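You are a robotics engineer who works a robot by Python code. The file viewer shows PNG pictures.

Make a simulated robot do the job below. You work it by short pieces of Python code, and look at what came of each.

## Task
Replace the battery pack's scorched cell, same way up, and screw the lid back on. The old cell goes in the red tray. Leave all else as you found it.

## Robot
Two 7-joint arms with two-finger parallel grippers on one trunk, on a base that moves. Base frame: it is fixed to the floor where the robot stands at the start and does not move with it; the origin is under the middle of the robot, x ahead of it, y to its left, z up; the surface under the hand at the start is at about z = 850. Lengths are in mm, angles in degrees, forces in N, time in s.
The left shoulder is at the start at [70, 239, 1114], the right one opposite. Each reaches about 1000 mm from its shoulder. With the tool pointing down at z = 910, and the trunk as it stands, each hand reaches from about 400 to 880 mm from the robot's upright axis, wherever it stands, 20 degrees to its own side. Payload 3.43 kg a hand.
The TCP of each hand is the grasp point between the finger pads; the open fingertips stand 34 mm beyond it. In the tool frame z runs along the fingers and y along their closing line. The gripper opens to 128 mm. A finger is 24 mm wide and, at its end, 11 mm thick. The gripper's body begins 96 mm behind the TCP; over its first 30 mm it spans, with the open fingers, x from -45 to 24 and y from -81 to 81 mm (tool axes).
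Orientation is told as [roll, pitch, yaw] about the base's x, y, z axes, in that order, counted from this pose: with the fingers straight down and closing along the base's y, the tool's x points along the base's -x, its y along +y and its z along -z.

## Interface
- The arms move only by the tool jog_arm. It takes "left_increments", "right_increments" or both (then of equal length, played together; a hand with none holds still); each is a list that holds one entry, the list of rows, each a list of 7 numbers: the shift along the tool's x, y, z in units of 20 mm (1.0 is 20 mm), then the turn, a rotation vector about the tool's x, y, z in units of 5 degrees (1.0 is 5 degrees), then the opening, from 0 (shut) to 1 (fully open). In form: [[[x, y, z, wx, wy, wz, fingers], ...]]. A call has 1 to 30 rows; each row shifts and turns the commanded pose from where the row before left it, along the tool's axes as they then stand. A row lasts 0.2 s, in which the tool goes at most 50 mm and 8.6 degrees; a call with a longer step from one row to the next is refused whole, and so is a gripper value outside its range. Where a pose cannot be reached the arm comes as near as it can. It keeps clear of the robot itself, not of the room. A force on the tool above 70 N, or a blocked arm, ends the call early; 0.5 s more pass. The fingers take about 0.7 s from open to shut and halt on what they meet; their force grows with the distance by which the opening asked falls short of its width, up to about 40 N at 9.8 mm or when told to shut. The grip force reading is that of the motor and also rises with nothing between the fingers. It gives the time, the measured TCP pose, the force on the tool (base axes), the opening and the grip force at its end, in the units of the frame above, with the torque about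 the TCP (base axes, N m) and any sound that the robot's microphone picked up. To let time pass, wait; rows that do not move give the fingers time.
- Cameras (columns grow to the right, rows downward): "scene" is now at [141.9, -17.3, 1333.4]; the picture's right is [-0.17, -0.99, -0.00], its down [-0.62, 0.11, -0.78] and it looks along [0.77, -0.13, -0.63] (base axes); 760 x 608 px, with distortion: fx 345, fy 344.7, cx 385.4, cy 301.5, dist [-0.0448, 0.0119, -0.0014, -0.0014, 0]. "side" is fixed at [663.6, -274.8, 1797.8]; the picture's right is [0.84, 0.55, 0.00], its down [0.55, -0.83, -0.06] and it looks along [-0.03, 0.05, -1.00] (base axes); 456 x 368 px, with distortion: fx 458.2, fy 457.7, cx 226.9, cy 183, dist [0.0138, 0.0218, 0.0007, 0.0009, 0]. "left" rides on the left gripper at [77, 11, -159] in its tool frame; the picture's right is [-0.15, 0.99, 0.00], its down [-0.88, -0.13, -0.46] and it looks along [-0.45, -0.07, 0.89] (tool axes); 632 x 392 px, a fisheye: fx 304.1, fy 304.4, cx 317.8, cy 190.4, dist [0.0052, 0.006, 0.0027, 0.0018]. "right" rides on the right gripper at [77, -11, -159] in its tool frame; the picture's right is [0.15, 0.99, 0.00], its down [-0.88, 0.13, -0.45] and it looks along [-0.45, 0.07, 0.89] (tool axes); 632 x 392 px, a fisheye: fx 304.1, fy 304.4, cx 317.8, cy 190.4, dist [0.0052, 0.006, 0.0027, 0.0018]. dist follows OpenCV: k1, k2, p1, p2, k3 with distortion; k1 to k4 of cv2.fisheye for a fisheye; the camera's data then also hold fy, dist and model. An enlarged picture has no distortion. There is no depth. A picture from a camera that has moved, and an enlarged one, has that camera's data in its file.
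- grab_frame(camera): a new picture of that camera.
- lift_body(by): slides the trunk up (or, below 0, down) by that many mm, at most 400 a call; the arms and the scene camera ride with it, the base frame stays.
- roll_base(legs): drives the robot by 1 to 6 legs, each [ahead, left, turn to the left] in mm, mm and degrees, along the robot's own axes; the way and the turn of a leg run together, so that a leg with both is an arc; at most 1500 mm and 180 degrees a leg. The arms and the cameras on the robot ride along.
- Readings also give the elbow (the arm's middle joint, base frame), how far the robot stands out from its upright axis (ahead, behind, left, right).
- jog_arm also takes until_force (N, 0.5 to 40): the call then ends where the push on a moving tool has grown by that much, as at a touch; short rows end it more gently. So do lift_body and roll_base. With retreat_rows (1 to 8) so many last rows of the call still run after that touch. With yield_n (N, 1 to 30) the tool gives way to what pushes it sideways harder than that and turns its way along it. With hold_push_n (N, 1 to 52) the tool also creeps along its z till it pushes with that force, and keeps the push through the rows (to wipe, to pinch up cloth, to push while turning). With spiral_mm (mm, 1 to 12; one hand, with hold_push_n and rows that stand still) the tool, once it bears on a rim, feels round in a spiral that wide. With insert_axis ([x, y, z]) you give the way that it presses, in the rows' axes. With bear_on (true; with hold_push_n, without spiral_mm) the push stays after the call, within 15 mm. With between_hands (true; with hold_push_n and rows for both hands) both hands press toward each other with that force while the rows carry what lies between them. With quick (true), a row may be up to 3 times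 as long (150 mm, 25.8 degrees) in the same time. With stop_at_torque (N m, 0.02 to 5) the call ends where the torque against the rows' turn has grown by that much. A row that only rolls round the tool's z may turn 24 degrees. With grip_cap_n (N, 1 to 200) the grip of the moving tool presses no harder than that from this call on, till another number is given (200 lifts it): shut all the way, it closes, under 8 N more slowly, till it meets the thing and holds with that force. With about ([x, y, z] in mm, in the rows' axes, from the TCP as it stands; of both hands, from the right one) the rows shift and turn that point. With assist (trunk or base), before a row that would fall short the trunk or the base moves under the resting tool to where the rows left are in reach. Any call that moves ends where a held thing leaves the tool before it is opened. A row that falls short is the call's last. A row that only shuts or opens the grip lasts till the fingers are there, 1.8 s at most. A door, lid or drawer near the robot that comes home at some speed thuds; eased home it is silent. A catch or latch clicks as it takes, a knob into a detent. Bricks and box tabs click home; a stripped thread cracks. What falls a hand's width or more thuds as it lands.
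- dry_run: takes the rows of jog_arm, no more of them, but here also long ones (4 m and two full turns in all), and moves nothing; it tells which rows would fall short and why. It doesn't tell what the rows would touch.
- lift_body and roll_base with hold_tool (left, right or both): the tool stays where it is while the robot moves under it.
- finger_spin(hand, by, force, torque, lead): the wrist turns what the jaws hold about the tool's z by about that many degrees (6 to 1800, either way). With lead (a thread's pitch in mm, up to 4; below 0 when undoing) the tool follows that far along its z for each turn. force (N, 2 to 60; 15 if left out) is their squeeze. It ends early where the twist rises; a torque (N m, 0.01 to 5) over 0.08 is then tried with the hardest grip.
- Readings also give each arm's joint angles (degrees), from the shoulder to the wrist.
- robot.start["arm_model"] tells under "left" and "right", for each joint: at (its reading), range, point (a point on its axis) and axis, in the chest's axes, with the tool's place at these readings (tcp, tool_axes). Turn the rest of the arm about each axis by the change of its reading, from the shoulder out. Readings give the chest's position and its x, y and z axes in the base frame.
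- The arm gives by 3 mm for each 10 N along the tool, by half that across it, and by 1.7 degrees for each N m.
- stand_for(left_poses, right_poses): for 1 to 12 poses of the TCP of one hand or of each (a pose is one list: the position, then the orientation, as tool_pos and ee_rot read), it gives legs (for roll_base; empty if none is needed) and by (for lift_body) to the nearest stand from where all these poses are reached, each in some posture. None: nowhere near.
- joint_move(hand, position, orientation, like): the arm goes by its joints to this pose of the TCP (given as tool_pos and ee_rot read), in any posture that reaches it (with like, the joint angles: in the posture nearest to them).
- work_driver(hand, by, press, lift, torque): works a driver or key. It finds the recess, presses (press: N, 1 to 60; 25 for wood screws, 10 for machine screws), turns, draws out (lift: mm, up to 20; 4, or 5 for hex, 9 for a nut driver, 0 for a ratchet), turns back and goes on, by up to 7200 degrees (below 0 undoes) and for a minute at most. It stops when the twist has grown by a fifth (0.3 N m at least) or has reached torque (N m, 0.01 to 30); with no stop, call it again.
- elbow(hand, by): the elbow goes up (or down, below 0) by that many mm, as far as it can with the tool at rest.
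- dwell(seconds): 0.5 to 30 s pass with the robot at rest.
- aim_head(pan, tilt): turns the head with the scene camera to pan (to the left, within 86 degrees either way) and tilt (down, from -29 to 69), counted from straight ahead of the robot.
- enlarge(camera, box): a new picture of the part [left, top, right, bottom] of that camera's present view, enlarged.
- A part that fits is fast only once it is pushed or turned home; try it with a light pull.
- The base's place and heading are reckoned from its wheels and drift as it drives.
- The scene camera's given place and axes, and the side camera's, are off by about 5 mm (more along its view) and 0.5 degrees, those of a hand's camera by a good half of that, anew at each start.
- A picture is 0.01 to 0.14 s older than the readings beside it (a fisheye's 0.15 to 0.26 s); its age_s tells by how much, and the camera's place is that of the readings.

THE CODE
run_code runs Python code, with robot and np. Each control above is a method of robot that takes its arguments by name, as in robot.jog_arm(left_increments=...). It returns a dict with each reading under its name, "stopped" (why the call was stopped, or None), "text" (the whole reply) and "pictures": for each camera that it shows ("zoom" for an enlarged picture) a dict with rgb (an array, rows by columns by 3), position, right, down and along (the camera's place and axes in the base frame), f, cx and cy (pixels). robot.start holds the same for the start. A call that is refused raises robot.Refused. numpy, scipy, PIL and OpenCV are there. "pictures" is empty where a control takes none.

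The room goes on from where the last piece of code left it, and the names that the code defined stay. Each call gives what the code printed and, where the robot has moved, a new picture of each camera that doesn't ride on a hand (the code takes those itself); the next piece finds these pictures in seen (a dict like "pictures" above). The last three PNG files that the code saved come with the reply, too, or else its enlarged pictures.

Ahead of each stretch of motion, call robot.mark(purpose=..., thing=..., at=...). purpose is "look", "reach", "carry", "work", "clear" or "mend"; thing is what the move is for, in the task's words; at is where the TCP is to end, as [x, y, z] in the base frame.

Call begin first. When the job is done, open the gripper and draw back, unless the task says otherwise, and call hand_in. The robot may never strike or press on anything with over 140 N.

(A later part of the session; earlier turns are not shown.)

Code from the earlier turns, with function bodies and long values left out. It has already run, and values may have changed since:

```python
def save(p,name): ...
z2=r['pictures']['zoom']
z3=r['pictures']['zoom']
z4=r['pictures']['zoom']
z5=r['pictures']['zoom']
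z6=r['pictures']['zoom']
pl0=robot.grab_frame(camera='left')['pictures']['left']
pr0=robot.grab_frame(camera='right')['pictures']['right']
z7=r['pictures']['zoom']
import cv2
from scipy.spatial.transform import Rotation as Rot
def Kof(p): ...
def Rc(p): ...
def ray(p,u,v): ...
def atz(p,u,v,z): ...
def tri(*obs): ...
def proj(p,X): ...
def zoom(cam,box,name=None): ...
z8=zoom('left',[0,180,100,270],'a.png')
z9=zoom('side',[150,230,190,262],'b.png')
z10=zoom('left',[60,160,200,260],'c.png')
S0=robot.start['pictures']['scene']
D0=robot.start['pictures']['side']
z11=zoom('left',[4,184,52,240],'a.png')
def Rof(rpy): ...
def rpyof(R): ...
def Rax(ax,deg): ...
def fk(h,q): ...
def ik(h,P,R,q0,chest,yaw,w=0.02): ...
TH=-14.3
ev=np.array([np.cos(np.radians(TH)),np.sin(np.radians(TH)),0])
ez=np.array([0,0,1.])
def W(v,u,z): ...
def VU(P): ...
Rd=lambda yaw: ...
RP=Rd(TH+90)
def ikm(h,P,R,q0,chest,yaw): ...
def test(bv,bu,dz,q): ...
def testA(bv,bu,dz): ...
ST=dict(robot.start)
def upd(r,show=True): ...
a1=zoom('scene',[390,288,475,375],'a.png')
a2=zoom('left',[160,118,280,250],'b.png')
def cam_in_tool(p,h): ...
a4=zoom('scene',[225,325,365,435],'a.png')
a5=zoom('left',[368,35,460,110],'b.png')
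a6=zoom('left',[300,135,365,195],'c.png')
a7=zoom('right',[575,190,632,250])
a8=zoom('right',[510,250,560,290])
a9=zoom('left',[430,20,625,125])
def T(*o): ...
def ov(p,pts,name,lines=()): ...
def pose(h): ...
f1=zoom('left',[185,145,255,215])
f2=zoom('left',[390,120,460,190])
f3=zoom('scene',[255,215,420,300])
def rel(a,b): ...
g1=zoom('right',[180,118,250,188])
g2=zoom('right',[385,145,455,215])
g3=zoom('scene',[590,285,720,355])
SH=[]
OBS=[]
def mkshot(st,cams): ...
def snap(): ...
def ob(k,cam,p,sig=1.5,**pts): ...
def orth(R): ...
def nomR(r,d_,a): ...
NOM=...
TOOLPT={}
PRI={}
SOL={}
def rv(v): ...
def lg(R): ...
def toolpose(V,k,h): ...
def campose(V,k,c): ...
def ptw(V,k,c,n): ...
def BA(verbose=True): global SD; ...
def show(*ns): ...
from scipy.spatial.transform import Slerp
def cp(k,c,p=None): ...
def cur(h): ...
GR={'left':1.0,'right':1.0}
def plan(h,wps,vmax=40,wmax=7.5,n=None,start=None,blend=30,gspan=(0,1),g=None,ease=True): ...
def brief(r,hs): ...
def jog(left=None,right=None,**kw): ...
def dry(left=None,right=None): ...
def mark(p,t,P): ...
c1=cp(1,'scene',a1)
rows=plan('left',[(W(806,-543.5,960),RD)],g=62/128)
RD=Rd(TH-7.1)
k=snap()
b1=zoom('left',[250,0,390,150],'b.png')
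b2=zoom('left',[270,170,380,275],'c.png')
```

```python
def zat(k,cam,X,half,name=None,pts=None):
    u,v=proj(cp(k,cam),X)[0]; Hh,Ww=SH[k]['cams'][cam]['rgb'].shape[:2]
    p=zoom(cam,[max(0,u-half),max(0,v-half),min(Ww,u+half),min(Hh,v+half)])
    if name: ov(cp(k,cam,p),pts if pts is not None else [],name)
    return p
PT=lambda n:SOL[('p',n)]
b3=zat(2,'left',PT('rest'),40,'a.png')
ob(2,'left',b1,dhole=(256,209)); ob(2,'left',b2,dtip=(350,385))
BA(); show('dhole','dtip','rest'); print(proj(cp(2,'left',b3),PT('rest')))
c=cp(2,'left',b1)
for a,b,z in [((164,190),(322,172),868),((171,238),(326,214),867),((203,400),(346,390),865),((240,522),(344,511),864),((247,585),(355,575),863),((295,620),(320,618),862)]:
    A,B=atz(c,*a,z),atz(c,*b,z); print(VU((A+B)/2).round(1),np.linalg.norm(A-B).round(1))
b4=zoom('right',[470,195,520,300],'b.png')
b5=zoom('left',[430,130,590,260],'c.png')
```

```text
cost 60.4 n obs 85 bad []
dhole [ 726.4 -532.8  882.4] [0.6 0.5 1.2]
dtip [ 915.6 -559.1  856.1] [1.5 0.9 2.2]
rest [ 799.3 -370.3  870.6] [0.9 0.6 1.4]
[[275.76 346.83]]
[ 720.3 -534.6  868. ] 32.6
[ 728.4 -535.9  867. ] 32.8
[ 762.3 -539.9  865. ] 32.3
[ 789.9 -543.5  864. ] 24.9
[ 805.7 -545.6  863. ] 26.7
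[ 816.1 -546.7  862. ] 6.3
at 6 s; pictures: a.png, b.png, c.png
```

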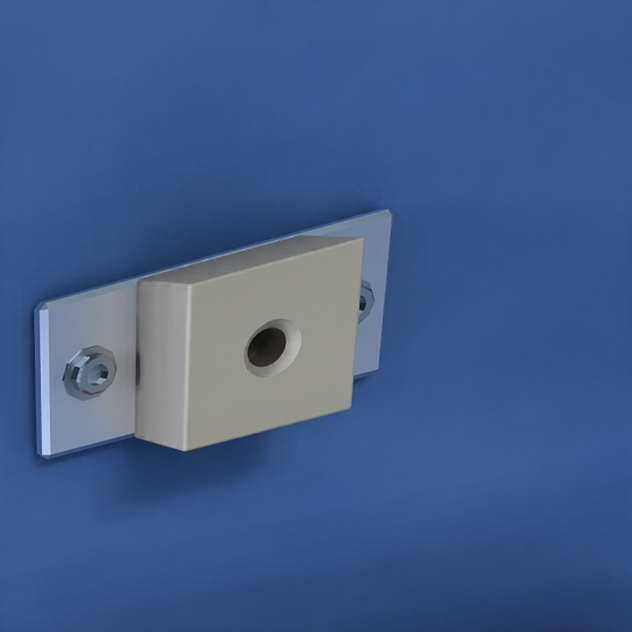

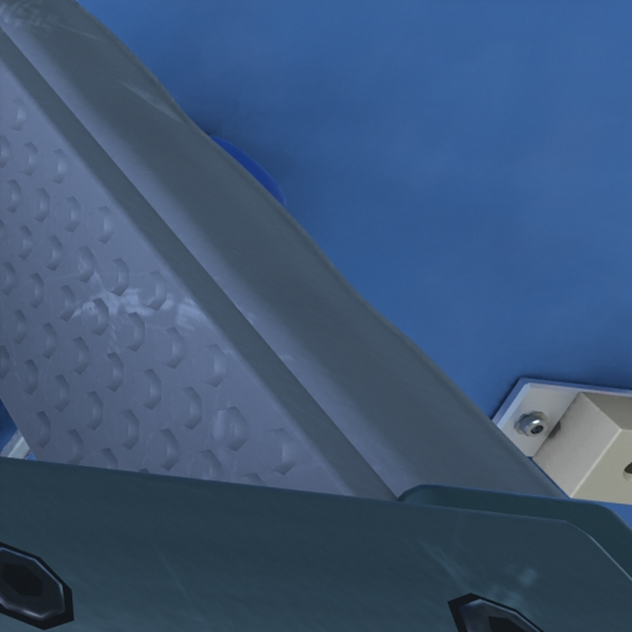

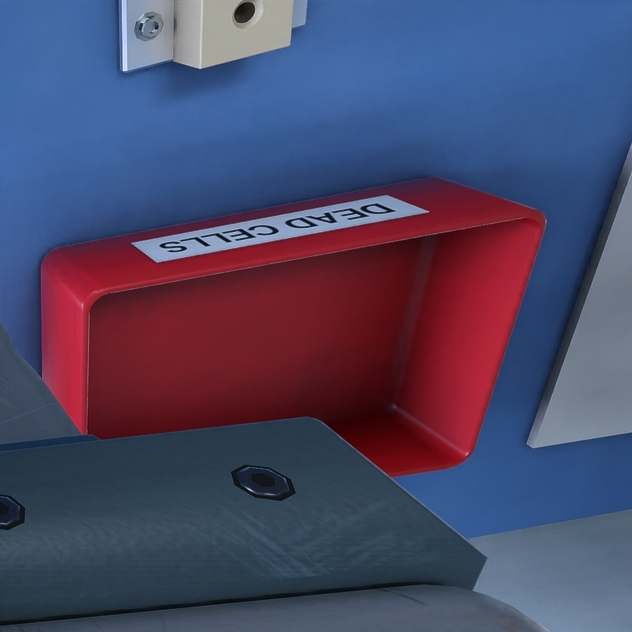

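```python
ob(2,'left',b3,rest=(273,348))
PD=W(802,-545.1,889)
def shut(h,g=0.0,**kw): return jog(**{h:[[0,0,0,0,0,0,g]]},**kw)
mark('reach','screwdriver',PD)
r=jog(left=plan('left',[(PD,RD)],vmax=20))
if r['stopped'] is None and abs(r['left_ft_force'][2])<5: shut('left')
k=snap(); print(k,VU(cur('left')[0])); PDg,RDg=cur('left')
save(SH[k]['cams']['left'],'a.png'); b6=zoom('scene',[385,280,480,380],'b.png')
```

```text
t 7.9 stopped None
  left [ 800.2 -544.9  889.3] [0.0, -0.4, -21.6] F [-0.4  0.7  1. ] M [0.0, -0.01, -0.01] grip 62.3 0.1 q [93.1, -9.9, -92.7, 64.4, -86.3, 88.2, -112.9]
  > left joints allow a turn about the tool's z of: [50.0, -290.0]
t 8.7 stopped None
  left [ 800.9 -544.2  888.9] [0.1, -0.3, -21.6] F [-0.7 -0.1 -0.2] M [-0.02, 0.02, 0.02] grip 26.3 39.7 q [93.1, -10.0, -92.8, 64.0, -86.2, 88.3, -113.2]
  > left_mean force: [0.08, 0.54, -0.01]
  > right_mean force: [0.11, -0.03, 0.19]
  > left joints allow a turn about the tool's z of: [50.0, -290.0]
3 [ 800.7  -544.81  888.82]
at 9 s; pictures: scene, side, a.png, b.png
```

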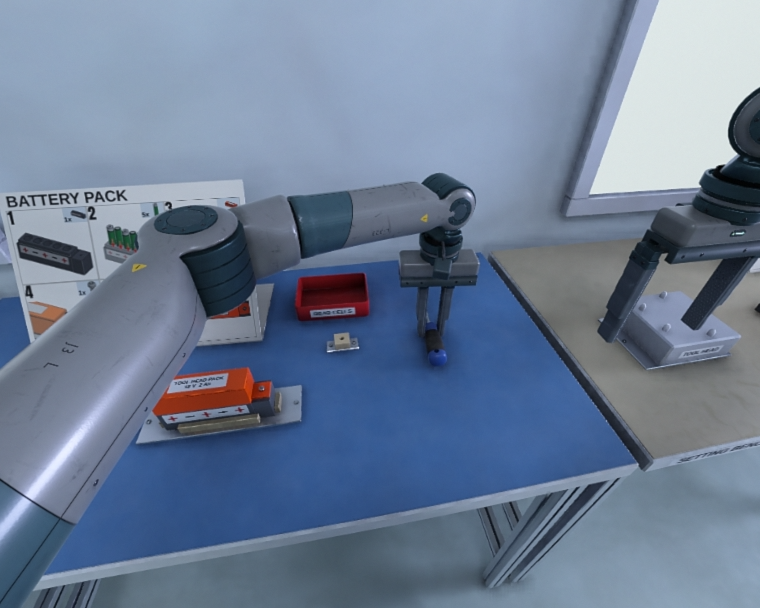

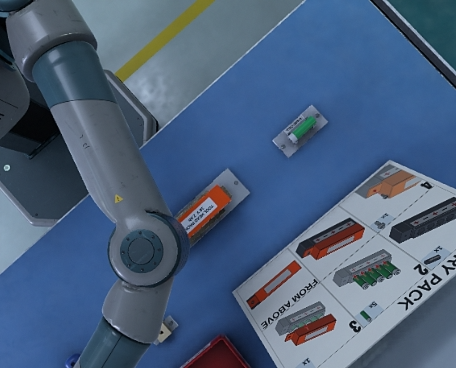

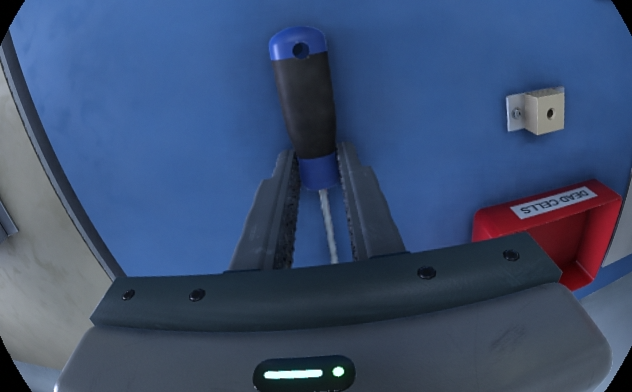

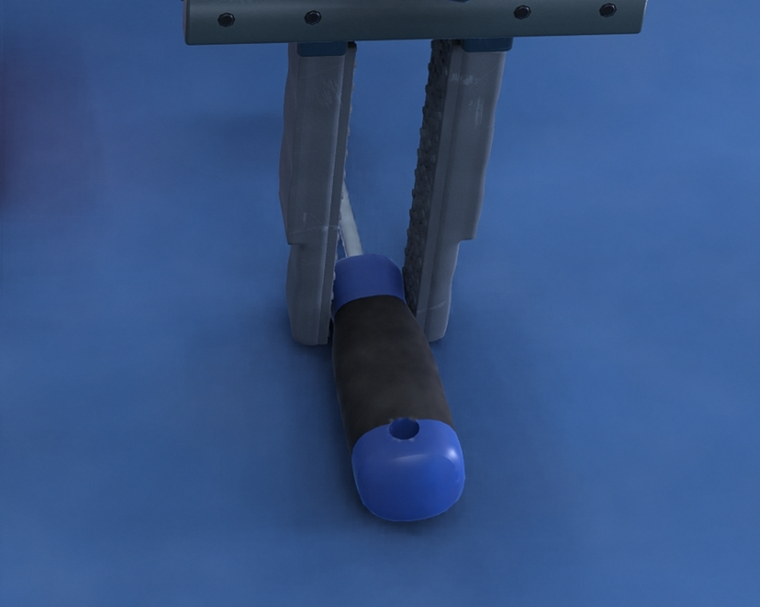

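```python
b7=zat(3,'left',PT('rest'),40,'c.png'); b8=zoom('left',[240,15,380,200])
H=W(640,-400,1030); Rg=Rax(ev,-45)@RP; PG=H-26*Rg[:,2]
rows=plan('left',[(PDg+50*ez,RDg),(W(700,-470,1030),Rax(ev,-10)@Rd(TH+40)),(PG,Rg)])
t=robot.dry_run(left_increments=[rows])['text']; print(len(rows),t)
if 'every row' in t:
    mark('carry','screwdriver',PG); jog(left=rows)
    k=snap(); print(k,VU(cur('left')[0]),VU(PG))
    save(SH[k]['cams']['left'],'a.png'); save(SH[k]['cams']['right'],'b.png')
```

```text
18 every row is in reach
t 13.0 stopped None
  left [ 640.5 -380.6 1047.9] [0.4, 45.2, 76.1] F [0.5 0.2 0. ] M [0.03, -0.02, 0.01] grip 26.3 39.8 q [93.6, 37.8, -75.9, 127.8, -79.2, 55.8, 2.4]
  > left joints allow a turn about the tool's z of: [170.0, -280.0]
4 [ 640.34 -382.02 1048.14] [ 640.   -381.62 1048.38]
at 13 s; pictures: scene, side, c.png, a.png, b.png
```

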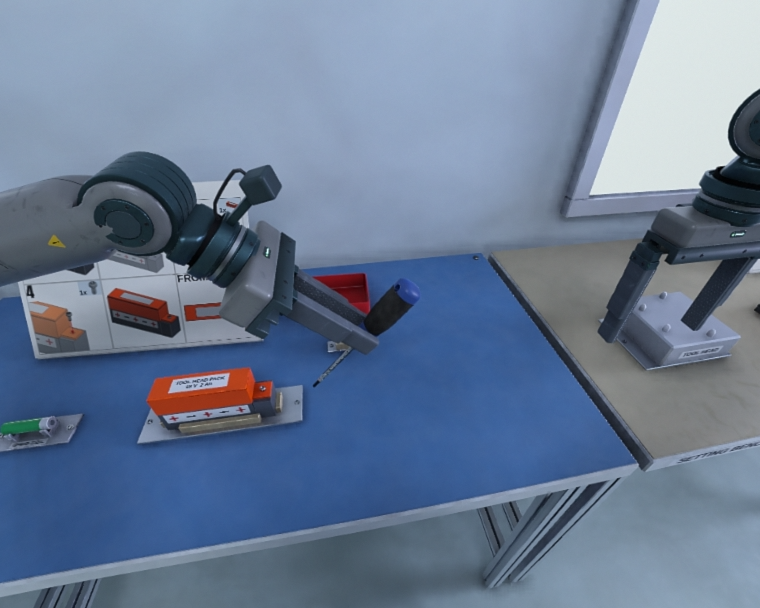

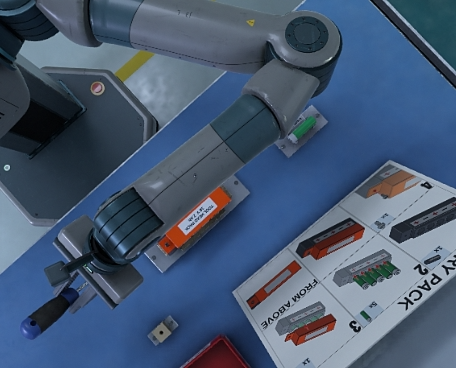

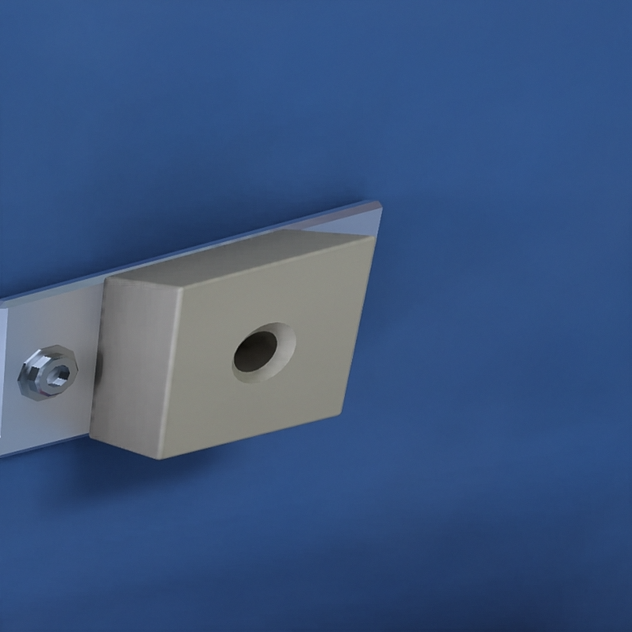

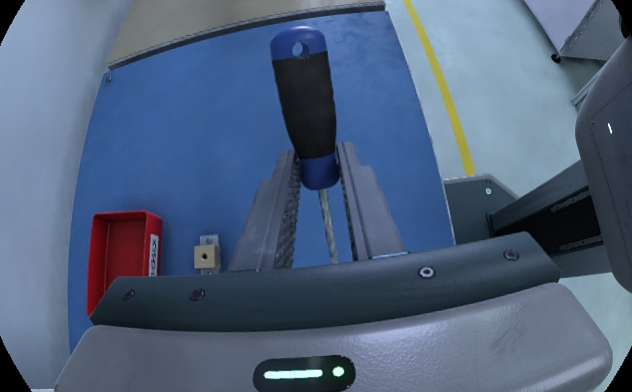

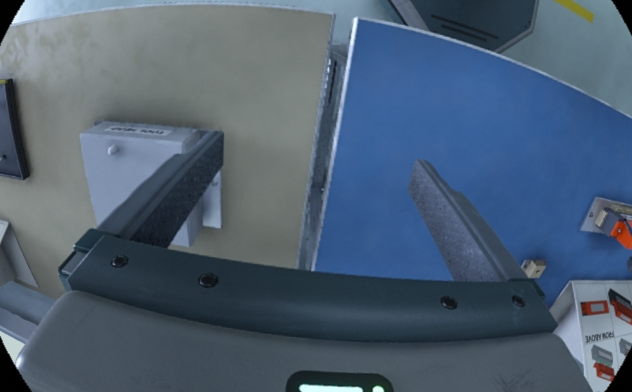

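```python
ob(3,'left',b7,rest=(264.5,352.5))
d1=zoom('scene',[305,272,430,395],'a.png'); d2=zoom('left',[230,15,400,270],'b.png'); d3=zoom('left',[180,225,235,280],'c.png')
```

```text
at 13 s; pictures: a.png, b.png, c.png
```

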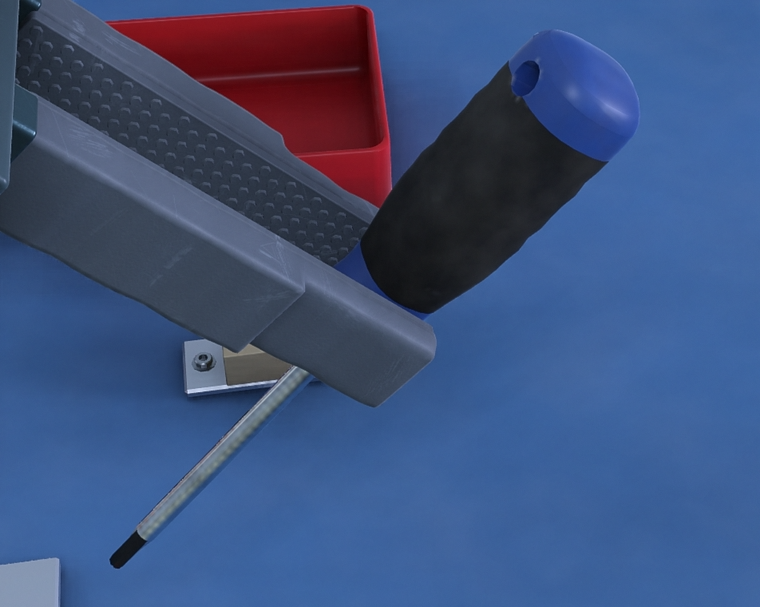

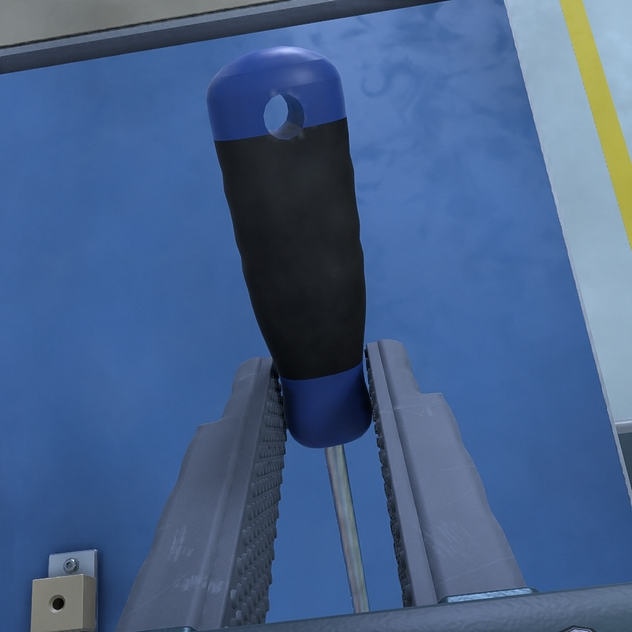

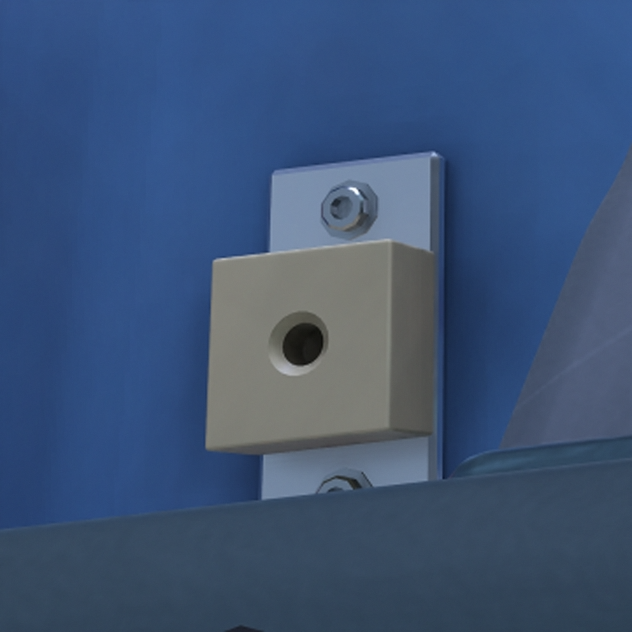

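```python
ob(4,'left',d3,rest=(298,343))
TOOLPT['Lhole']='left'
ob(4,'left',d2,Lhole=(284,115)); ob(4,'scene',d1,Lhole=(525,79))
BA(); show('Lhole','rest','screw')
PL,RL=toolpose(SOL,4,'left')
def onplane(p,u,v,P,n):
    o,d=ray(p,u,v); return o+d*((P-o)@n)/(d@n)
cs=cp(4,'scene',d1); cl=cp(4,'left',d2)
for px in [(114,565),(143,536),(300,374),(395,282),(560,110),(598,65),(477,195)]:
    print(px,RL.T@(onplane(cs,*px,PL,RL[:,1])-PL))
for px,z in [((361,610),31),((335,447),28),((323,371),26),((301,250),24),((280,129),21)]:
    print(px,RL.T@(onplane(cl,*px,PL+z*RL[:,2],RL[:,2])-PL))
d4=zoom('side',[10,270,95,350],'a.png')
```

```text
cost 75.3 n obs 90 bad []
Lhole [75.5  1.6  6.2] [0.4 0.4 1.4]
rest [ 799.8 -370.3  870.4] [0.6 0.5 0.9]
screw [ 679.8 -241.9  904.2] [0.7 0.6 1.1]
(114, 565) [-115.76    0.     34.51]
(143, 536) [-101.58    0.     33.62]
(300, 374) [-28.65   0.    27.91]
(395, 282) [ 9.88 -0.   26.19]
(560, 110) [73.77 -0.   20.75]
(598, 65) [88.51 -0.   18.43]
(477, 195) [42.94  0.   23.06]
(361, 610) [-86.35   0.66  31.  ]
(335, 447) [-18.17   0.48  28.  ]
(323, 371) [ 7.92  0.5  26.  ]
(301, 250) [43.14 -0.28 24.  ]
(280, 129) [72.56 -0.61 21.  ]
at 13 s; pictures: a.png
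```

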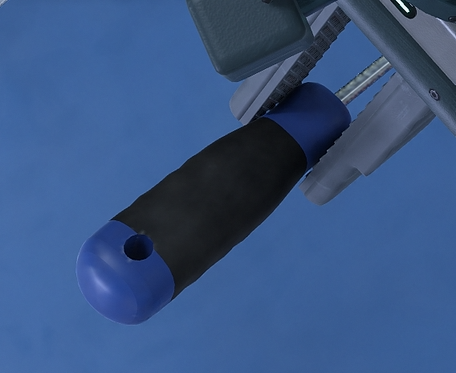

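```python
A0=np.array([73.8,-.55,20.6]); A1=np.array([-115.8,1.0,34.5]); axl=(A1-A0)/np.linalg.norm(A1-A0)
zr=RL@axl; yr=-RL[:,2]; yr=yr-zr*(yr@zr); yr/=np.linalg.norm(yr); RR=np.array([np.cross(yr,zr),yr,zr]).T
PRf=PL+RL@(A0+axl*26); print(VU(PRf),rpyof(RR))
ch=np.array(ST['chest position']); hd=ST['robot x, y, heading'][2]
Ppre=PRf-zr*130
q1,e,el=ikm('right',Ppre,RR,np.array([88,44,-65,124,109,-66,81.]),ch,hd); print(q1,e,VU(el))
qs=np.array(ST['right_joint angles'])
for seed in ([88,44,-65,124,109,-66,81.],[50,70,-30,124,120,-60,70.],[20,90,0,124,130,-60,60.]):
    q1,e,el=ik('right',Ppre,RR,np.array(seed),ch,hd); print(q1,e,VU(el))
    C=Rax(ez,hd)
    for a in np.linspace(0,1,6):
        p,r,pts=fk('right',qs+(q1-qs)*a); print('   ',VU(C@p+ch).round(0),VU(C@r[:,2]),VU(C@pts[3]+ch).round(0))
```

```text
[ 640.89 -431.39 1066.14] [ 40.7    0.71 -13.83]
[ 99.27  54.77 -62.16 117.3  127.63 -79.72  71.68] 0.004681752608478601 [ 516.63 -932.23 1173.89]
[ 95.73  53.56 -57.19 117.3  126.17 -82.09  73.49] 0.0030489728752583363 [ 525.4  -927.33 1160.46]
    [ 598. -793. 1040.] [ 0.01 -0.   -1.  ] [ 307. -946. 1359.]
    [ 589. -809. 1042.] [ 0.14  0.25 -0.96] [ 245. -999. 1266.]
    [ 606. -777. 1040.] [ 0.21  0.48 -0.85] [  255. -1024.  1163.]
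    [ 637. -707. 1061.] [ 0.18  0.66 -0.73] [  330. -1020.  1095.]
    [ 655. -613. 1108.] [ 0.08  0.72 -0.69] [ 435. -987. 1092.]
    [ 643. -516. 1165.] [-0.01  0.65 -0.76] [ 525. -927. 1160.]
[ 85.45  47.99 -41.73 117.3  121.63 -90.86  79.38] 0.006507691895887675 [ 556.11 -902.97 1115.64]
    [ 598. -793. 1040.] [ 0.01 -0.   -1.  ] [ 307. -946. 1359.]
    [ 590. -807. 1042.] [ 0.13  0.24 -0.96] [  252. -1002.  1260.]
    [ 606. -777. 1040.] [ 0.19  0.46 -0.86] [  267. -1025.  1152.]
    [ 636. -709. 1058.] [ 0.17  0.63 -0.75] [  344. -1016.  1075.]
    [ 655. -617. 1105.] [ 0.07  0.7  -0.71] [ 454. -974. 1061.]
    [ 643. -516. 1165.] [-0.01  0.65 -0.76] [ 556. -903. 1116.]
[ 80.94  43.96 -34.02 117.31 119.33 -96.29  82.58] 0.011061089041003518 [ 573.76 -883.56 1091.59]
    [ 598. -793. 1040.] [ 0.01 -0.   -1.  ] [ 307. -946. 1359.]
    [ 590. -806. 1041.] [ 0.12  0.23 -0.96] [  255. -1003.  1256.]
    [ 606. -776. 1039.] [ 0.18  0.46 -0.87] [  273. -1026.  1143.]
    [ 635. -709. 1057.] [ 0.16  0.63 -0.76] [  353. -1012.  1061.]
    [ 654. -618. 1103.] [ 0.07  0.7  -0.71] [ 467. -963. 1042.]
    [ 643. -516. 1165.] [-0.01  0.65 -0.76] [ 574. -884. 1092.]
at 13 s; pictures: none, as the robot has not moved
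```

```python
cab=VU(atz(cp(4,'left'),556,60,0)); print('cabinet wheel',cab, VU(atz(cp(4,'left'),572,102,0)))
if np.hypot(cab[0]-245,cab[1]+1025)>300:
    mark('reach','screwdriver',PRf)
    r=upd(robot.joint_move(hand='right',position=[float(x) for x in Ppre],orientation=[float(x) for x in rpyof(RR)],like=[97,54,-59,117,127,-81,73]),False); brief(r,['left','right'])
    k=snap(); print(k,VU(cur('right')[0]),VU(Ppre),VU(cur('left')[0]))
    save(SH[k]['cams']['right'],'a.png')
```

```text
cabinet wheel [ -867.63 -1389.4      0.  ] [ -815.93 -1072.69     0.  ]
t 19.6 stopped None
  left [ 640.6 -380.3 1047.8] [0.4, 45.2, 76.0] F [ 0.8  0.1 -0.5] M [0.0, 0.0, 0.01] grip 26.3 40.1 q [94.0, 37.8, -76.3, 127.9, -79.1, 55.5, 2.4]
  right [ 643.4 -514.7 1164.5] [40.8, 0.8, -13.8] F [0.6 0.4 0.8] M [0.01, 0.03, -0.02] grip 128.1 0.1 q [105.9, 56.4, -70.1, 118.1, 130.3, -76.0, 69.4]
5 [ 643.41 -515.81 1164.79] [ 642.81 -516.16 1164.68] [ 640.24 -381.4  1047.98]
at 20 s; pictures: scene, side, a.png
```

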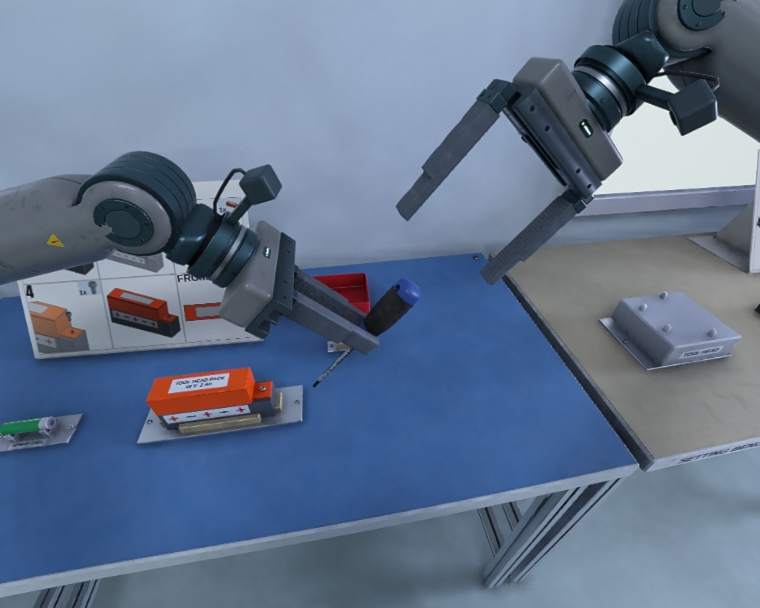

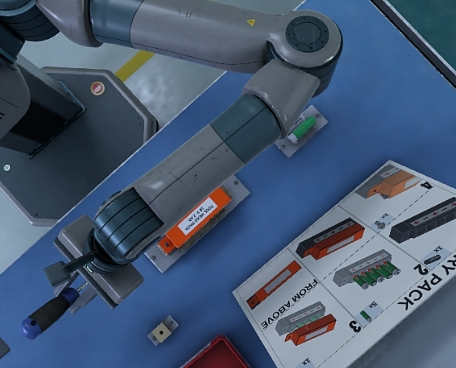

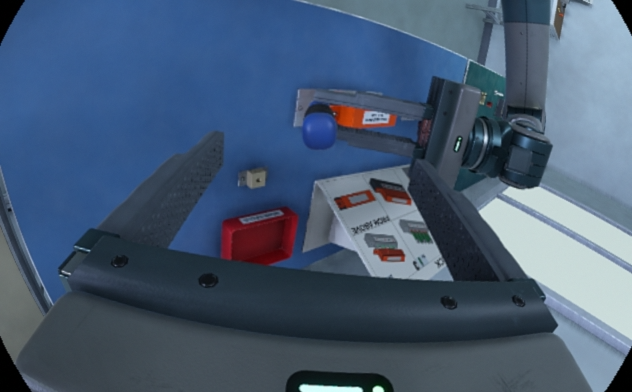

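```python
axpts=[PL+RL@(A0+axl*s) for s in(-16,0,64,190)]
e1=zoom('right',[285,80,365,160]); ov(cp(5,'right',e1),axpts+[PT('pNR'),PT('pFR'),PT('bR')],'a.png')
e2=zat(5,'right',PT('rest'),26,'b.png',[PT('rest')])
P,R=cur('right'); tips=[P+R@np.array([x,y,33.6]) for x in(-11.9,11.9) for y in (-65.1,65.1)]
e3=zoom('scene',[385,185,510,300]); ov(cp(5,'scene',e3),tips,'c.png'); print(proj(cp(5,'scene',e3),tips))
```

```text
[[538.49 460.29]
 [133.17 147.91]
 [580.44 517.91]
 [161.08 199.73]]
at 20 s; pictures: a.png, b.png, c.png
```

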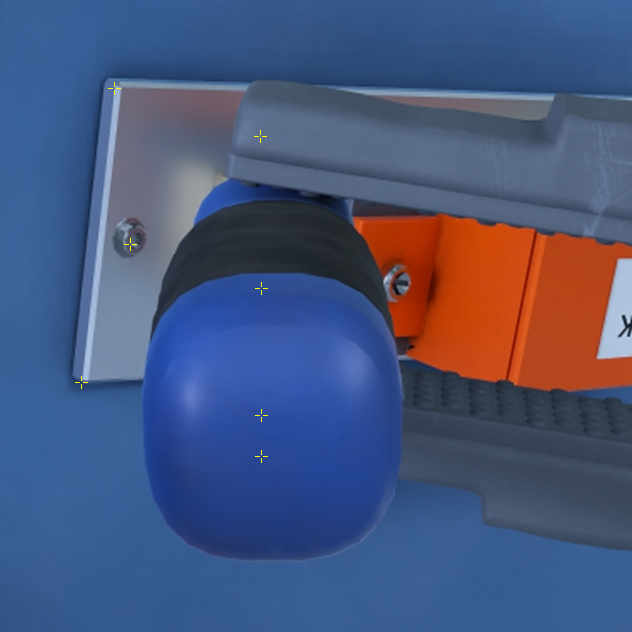

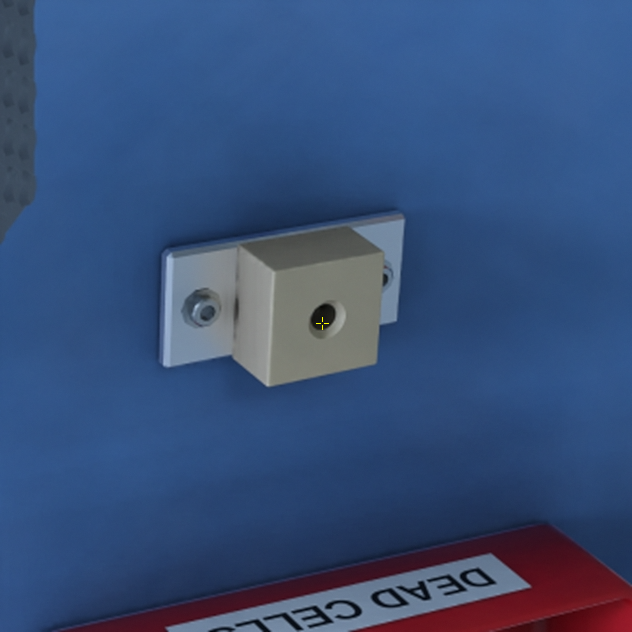

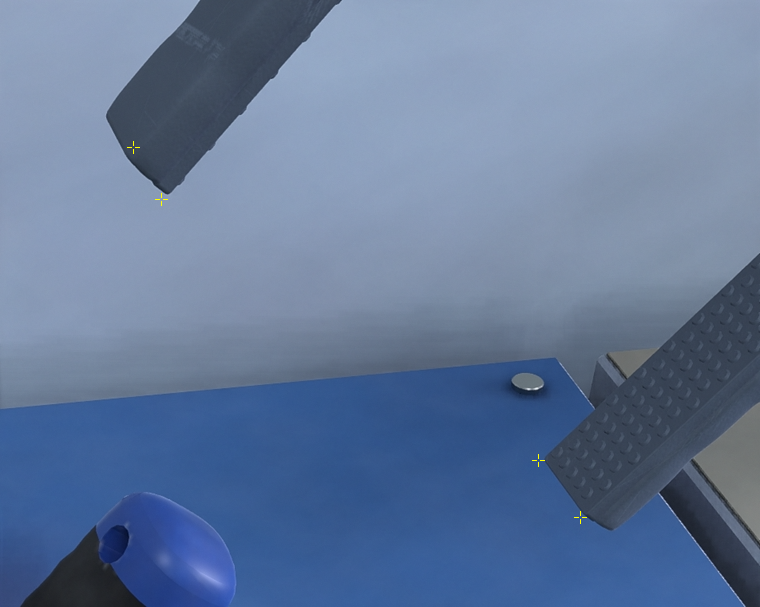

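```python
ob(5,'right',e1,pNR=(119,84),bR=(134,238),screw=(400,284)); ob(5,'right',e2,rest=(327,319))
ob(5,'scene',e3,sig=2,Frmm=(543,459),Frpm=(585,515),Frpp=(167,195),Lhole=(113,544))
BA(); show('screw','rest')
PL5,RL5=toolpose(SOL,5,'left'); PL4,RL4=toolpose(SOL,4,'left'); PL=(PL4+PL5)/2
Pr,Rr=toolpose(SOL,5,'right')
Q=PL+RL@A0; o,d=ray(cp(5,'right',e1),273,415); Qs=o+d*((Q-o)@d); print('seen offset in right tool axes',Rr.T@(Qs-Q))
PRf=PL+RL@(A0+axl*26)+RR[:,1]*((Qs-Q)@RR[:,1])
print(VU(PRf))
mark('reach','screwdriver',PRf)
jog(right=plan('right',[(PRf,RR)],start=(Pr,Rr),vmax=25,g=50/128,gspan=(0,.6)))
k=snap(); P,R=cur('right'); print(k,R.T@(PRf-P),lg(R.T@RR))
axpts=[P+R[:,2]*s for s in(-42,0,34,164)]
e4=zoom('right',[230,60,410,280]); ov(cp(k,'right',e4),axpts,'a.png')
e5=zoom('scene',[305,250,450,395]); ov(cp(k,'scene',e5),axpts,'b.png')
e6=zoom('left',[230,15,400,270]); ov(cp(k,'left',e6),axpts,'c.png')
```

```text
cost 92.6 n obs 98 bad []
screw [ 680.  -241.8  904.5] [0.6 0.6 1. ]
rest [ 799.9 -370.3  870.6] [0.5 0.4 0.8]
seen offset in right tool axes [-0.38  0.58 -0.14]
[ 640.91 -430.63 1066.39]
t 21.7 stopped None
  right [ 639.7 -429.9 1065.7] [40.7, 0.9, -13.8] F [ 0.2 -1.4  0.2] M [0.0, -0.01, 0.04] grip 49.7 0.1 q [99.6, 48.9, -77.7, 127.2, 115.3, -61.5, 78.9]
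  > right joints allow a turn about the tool's z of: [140.0, -260.0]
6 [-1.18  0.01 -0.59] [ 0.01 -0.2  -0.07]
at 22 s; pictures: scene, side, a.png, b.png, c.png
```

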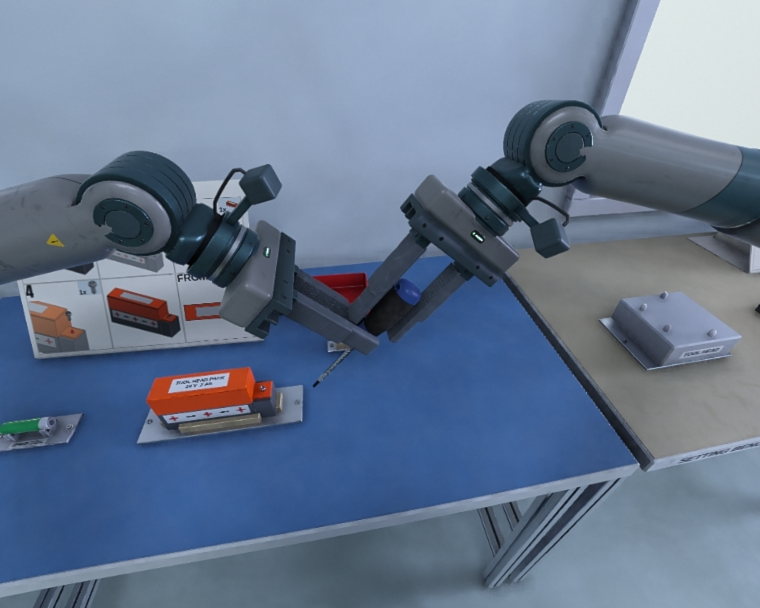

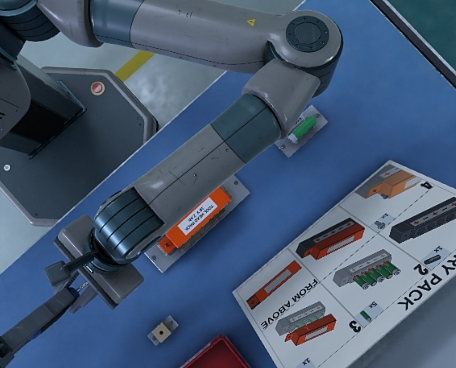

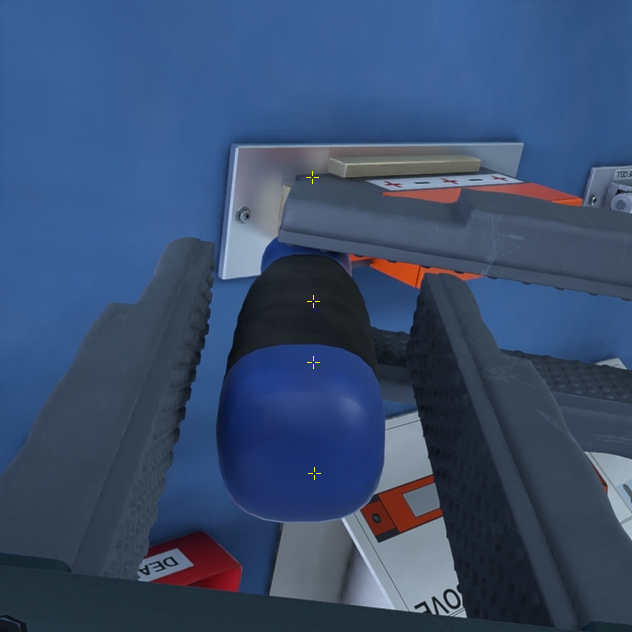

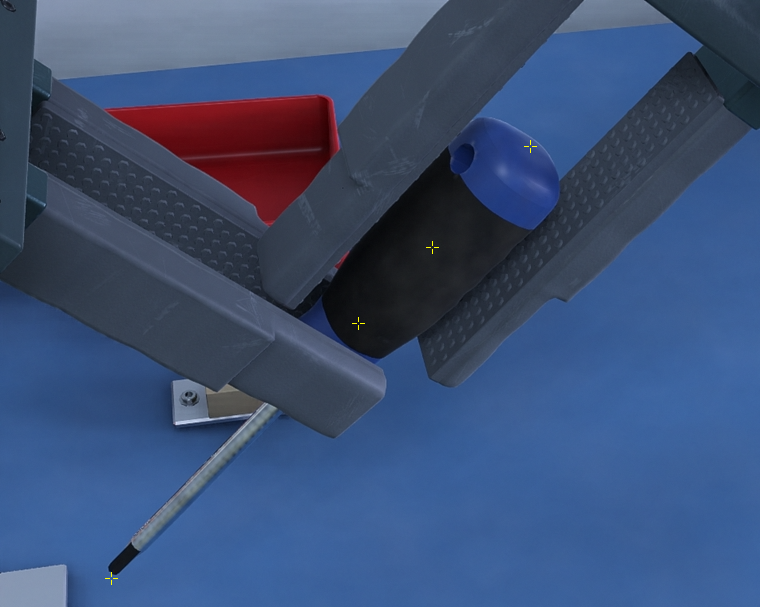

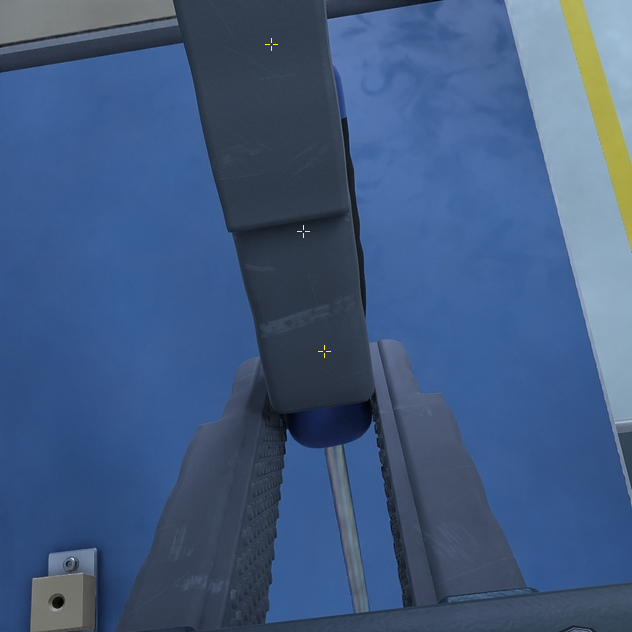

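```python
r=jog(right=[[-0.4/20,-1.6/20,0,0,0,0,40/128],[0,0,0,0,0,0,0]])
print(VU(np.array(r['left_ft_force'])))
PHr,RHr=cur('right'); PHl,RHl=cur('left')
e7=zoom('scene',[305,250,450,395],'a.png'); e8=zoom('right',[230,60,410,280],'b.png')
```

```text
t 22.3 stopped None
  right [ 640.2 -430.2 1064.5] [40.9, 0.8, -13.8] F [-1.7  0.9  2.4] M [0.04, 0.0, 0.03] grip 28.7 39.8 q [99.3, 49.2, -77.6, 127.3, 115.2, -61.4, 78.5]
  > right joints allow a turn about the tool's z of: [140.0, -260.0]
[ 2.98 -0.37 -3.4 ]
at 22 s; pictures: scene, side, a.png, b.png
```

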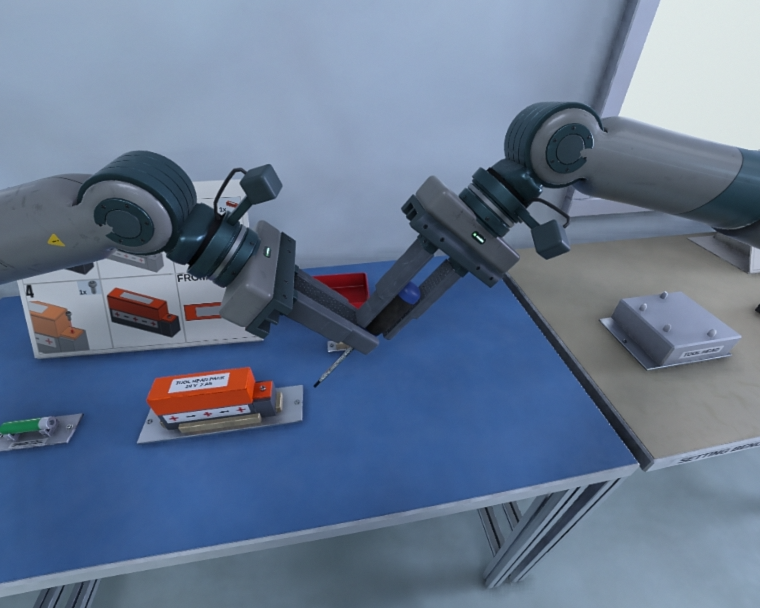

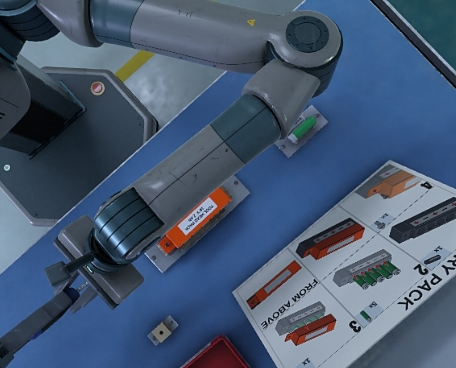

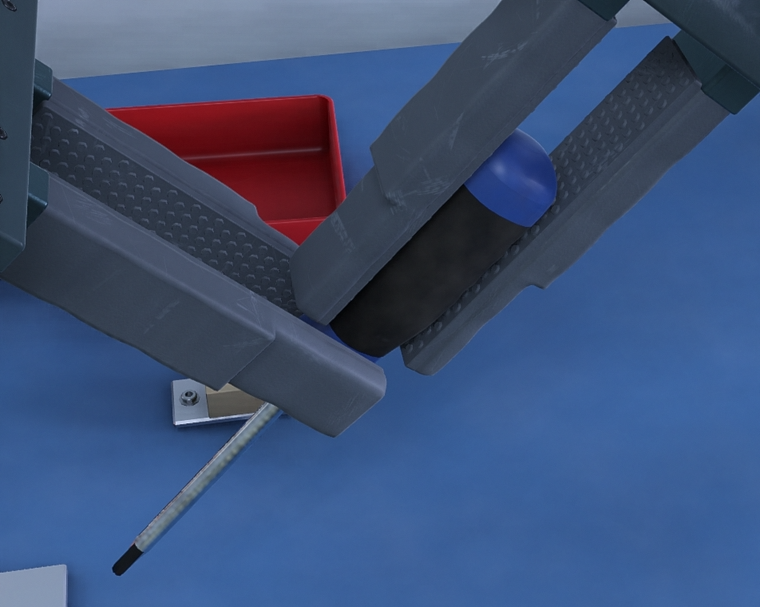

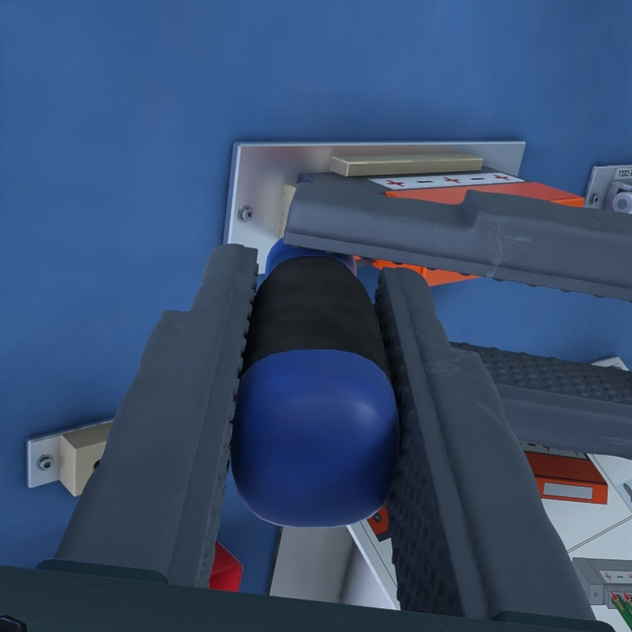

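```python
def still(h,n,g=None): return [[0,0,0,0,0,0,GR[h] if g is None else g] for _ in range(n)]
def pad(a,b):
    n=max(len(a),len(b)); return a+[[0,0,0,0,0,0,a[-1][6]]]*(n-len(a)),b+[[0,0,0,0,0,0,b[-1][6]]]*(n-len(b))
PW=W(660,-60,1080)
mark('clear','screwdriver',PW)
shut('left',50/128)
RS=Rd(TH); Pabove=PT('screw')+ez*(164+16)
Lr=plan('left',[(PHl-RHl[:,2]*70,RHl),(PW,Rg)])
Rw=still('right',5)+plan('right',[(Pabove,RS)],vmax=25,wmax=5.5)
Lr,Rw=pad(Lr,Rw)
t=robot.dry_run(left_increments=[Lr],right_increments=[Rw])['text']; print(len(Lr),t)
if 'every row' in t:
    mark('carry','screwdriver',Pabove); jog(left=Lr,right=Rw)
    k=snap(); P,R=cur('right'); print(k,VU(P),rpyof(R))
    tip=P+R[:,2]*164
    h1=zat(k,'right',PT('screw'),30,'a.png',[tip,PT('screw')]); h2=zat(k,'scene',PT('screw'),32,'b.png',[tip,PT('screw')]); h3=zat(k,'left',tip,35,'c.png',[tip,PT('screw')])
```

```text
t 23.4 stopped None
  left [ 641.2 -380.6 1047.7] [0.0, 45.1, 75.8] F [ 0.1 -0.1  0. ] M [-0.01, 0.03, 0.02] grip 50.4 0.0 q [94.2, 37.7, -76.3, 128.1, -79.5, 55.5, 2.8]
  > left_mean force: [0.27, -0.27, -0.59]
  > right_mean force: [-0.41, 0.35, 0.64]
  > left joints allow a turn about the tool's z of: [170.0, -280.0]
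15 every row is in reach
t 27.8 stopped None
  left [ 660.2  -59.  1076.9] [0.6, 45.4, 76.0] F [-0.2 -0.8  0.5] M [0.01, 0.02, 0.0] grip 50.4 0.2 q [86.4, 74.7, -63.7, 114.1, -48.0, 79.8, -45.6]
  right [ 680.4 -241.8 1085.2] [-0.2, -0.5, -14.4] F [ 0.6 -0.4 -0.8] M [-0.01, 0.02, -0.03] grip 28.7 39.5 q [116.9, 1.9, -90.4, 91.0, 116.3, -90.1, 88.8]
  > left joints allow a turn about the tool's z of: [130.0, -220.0]
  > right joints allow a turn about the tool's z of: [110.0, -260.0]
7 [ 680.64 -243.1  1085.35] [ -0.25  -0.45 -14.35]
at 28 s; pictures: scene, side, a.png, b.png, c.png
```

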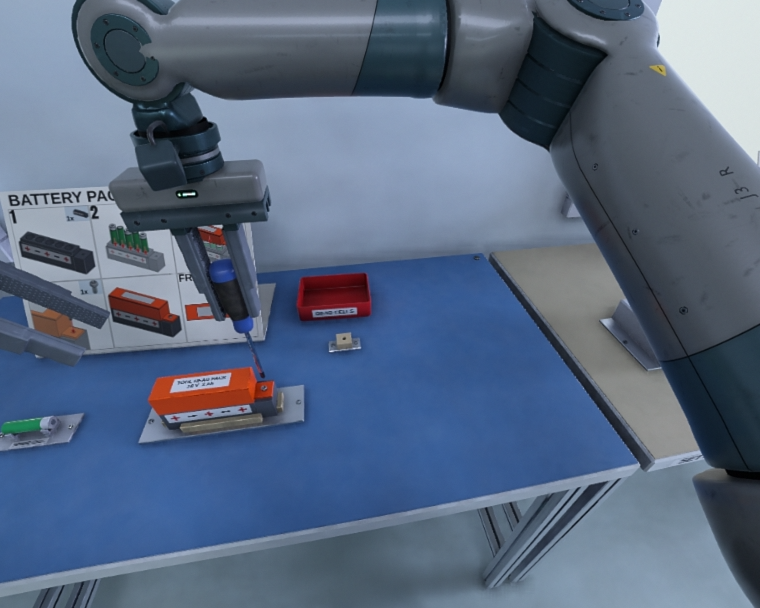

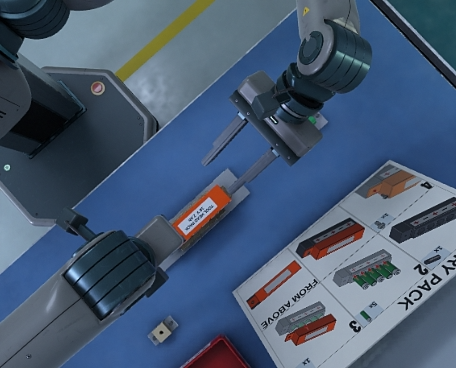

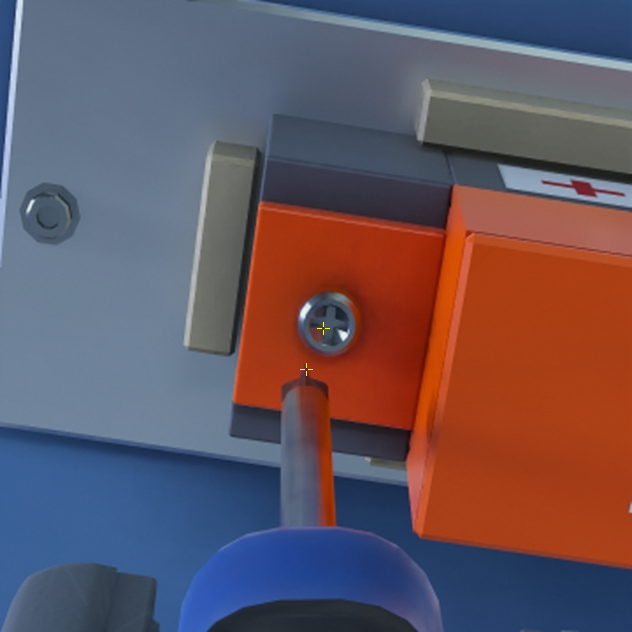

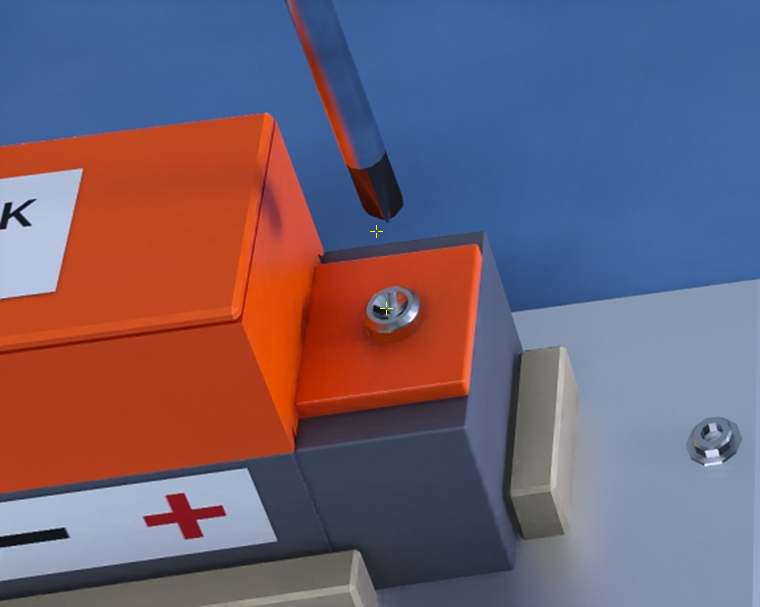

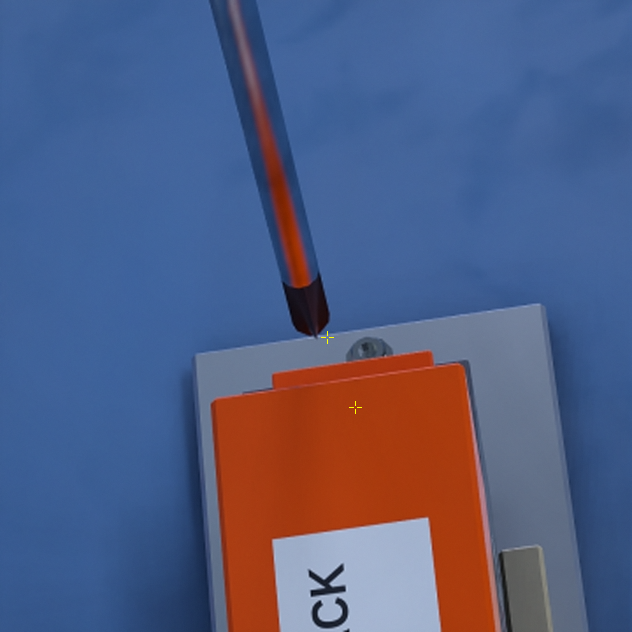

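```python
TOOLPT['Rtip']='right'
ob(7,'right',h1,screw=(327,326),bR=(48,216),tN=(260,206),tF=(235,400),lNR=(469,236),lFR=(420,536),Rtip=(305,373))
ob(7,'scene',h2,screw=(390,305),bR=(713,433),tN=(468,382),tF=(478,245),lNR=(236,315),lFR=(269,114),Rtip=(387,222))
ob(7,'left',h3,bR=(369,348),lNR=(462,365),lFR=(214,400),pNR=(541,304),pFR=(195,354),Rtip=(316,338))
BA(); show('screw','Rtip','bR','tN','tF','lNR','lFR')
Pr,Rr=toolpose(SOL,7,'right'); tip=Pr+Rr@PT('Rtip'); print(VU(tip),VU(tip-PT('screw')),VU(Pr),rpyof(Rr))
c=cp(7,'right',h1); print('head dia',np.linalg.norm(atz(c,297,323,903)-atz(c,358,323,903)))
h4=zoom('left',[230,30,420,270],'a.png'); h5=zoom('right',[380,0,632,150],'b.png')
```

```text
cost 127.0 n obs 118 bad []
screw [ 679.7 -242.2  905. ] [0.4 0.4 0.8]
Rtip [ -1.   -1.4 164.5] [0.4 0.3 0.9]
bR [ 679.5 -286.5  859.9] [0.4 0.4 0.8]
tN [ 665.9 -254.1  900.3] [0.4 0.4 0.9]
tF [ 693.2 -253.9  900.8] [0.5 0.4 0.9]
lNR [ 659.9 -227.2  932. ] [0.4 0.4 0.7]
lFR [ 699.2 -227.   932.6] [0.4 0.4 0.7]
[ 683.1  -244.77  920.89] [ 3.36 -2.56 15.87] [ 680.72 -242.73 1085.37] [ -0.22  -0.47 -14.33]
head dia 8.596452716301084
at 28 s; pictures: a.png, b.png
```

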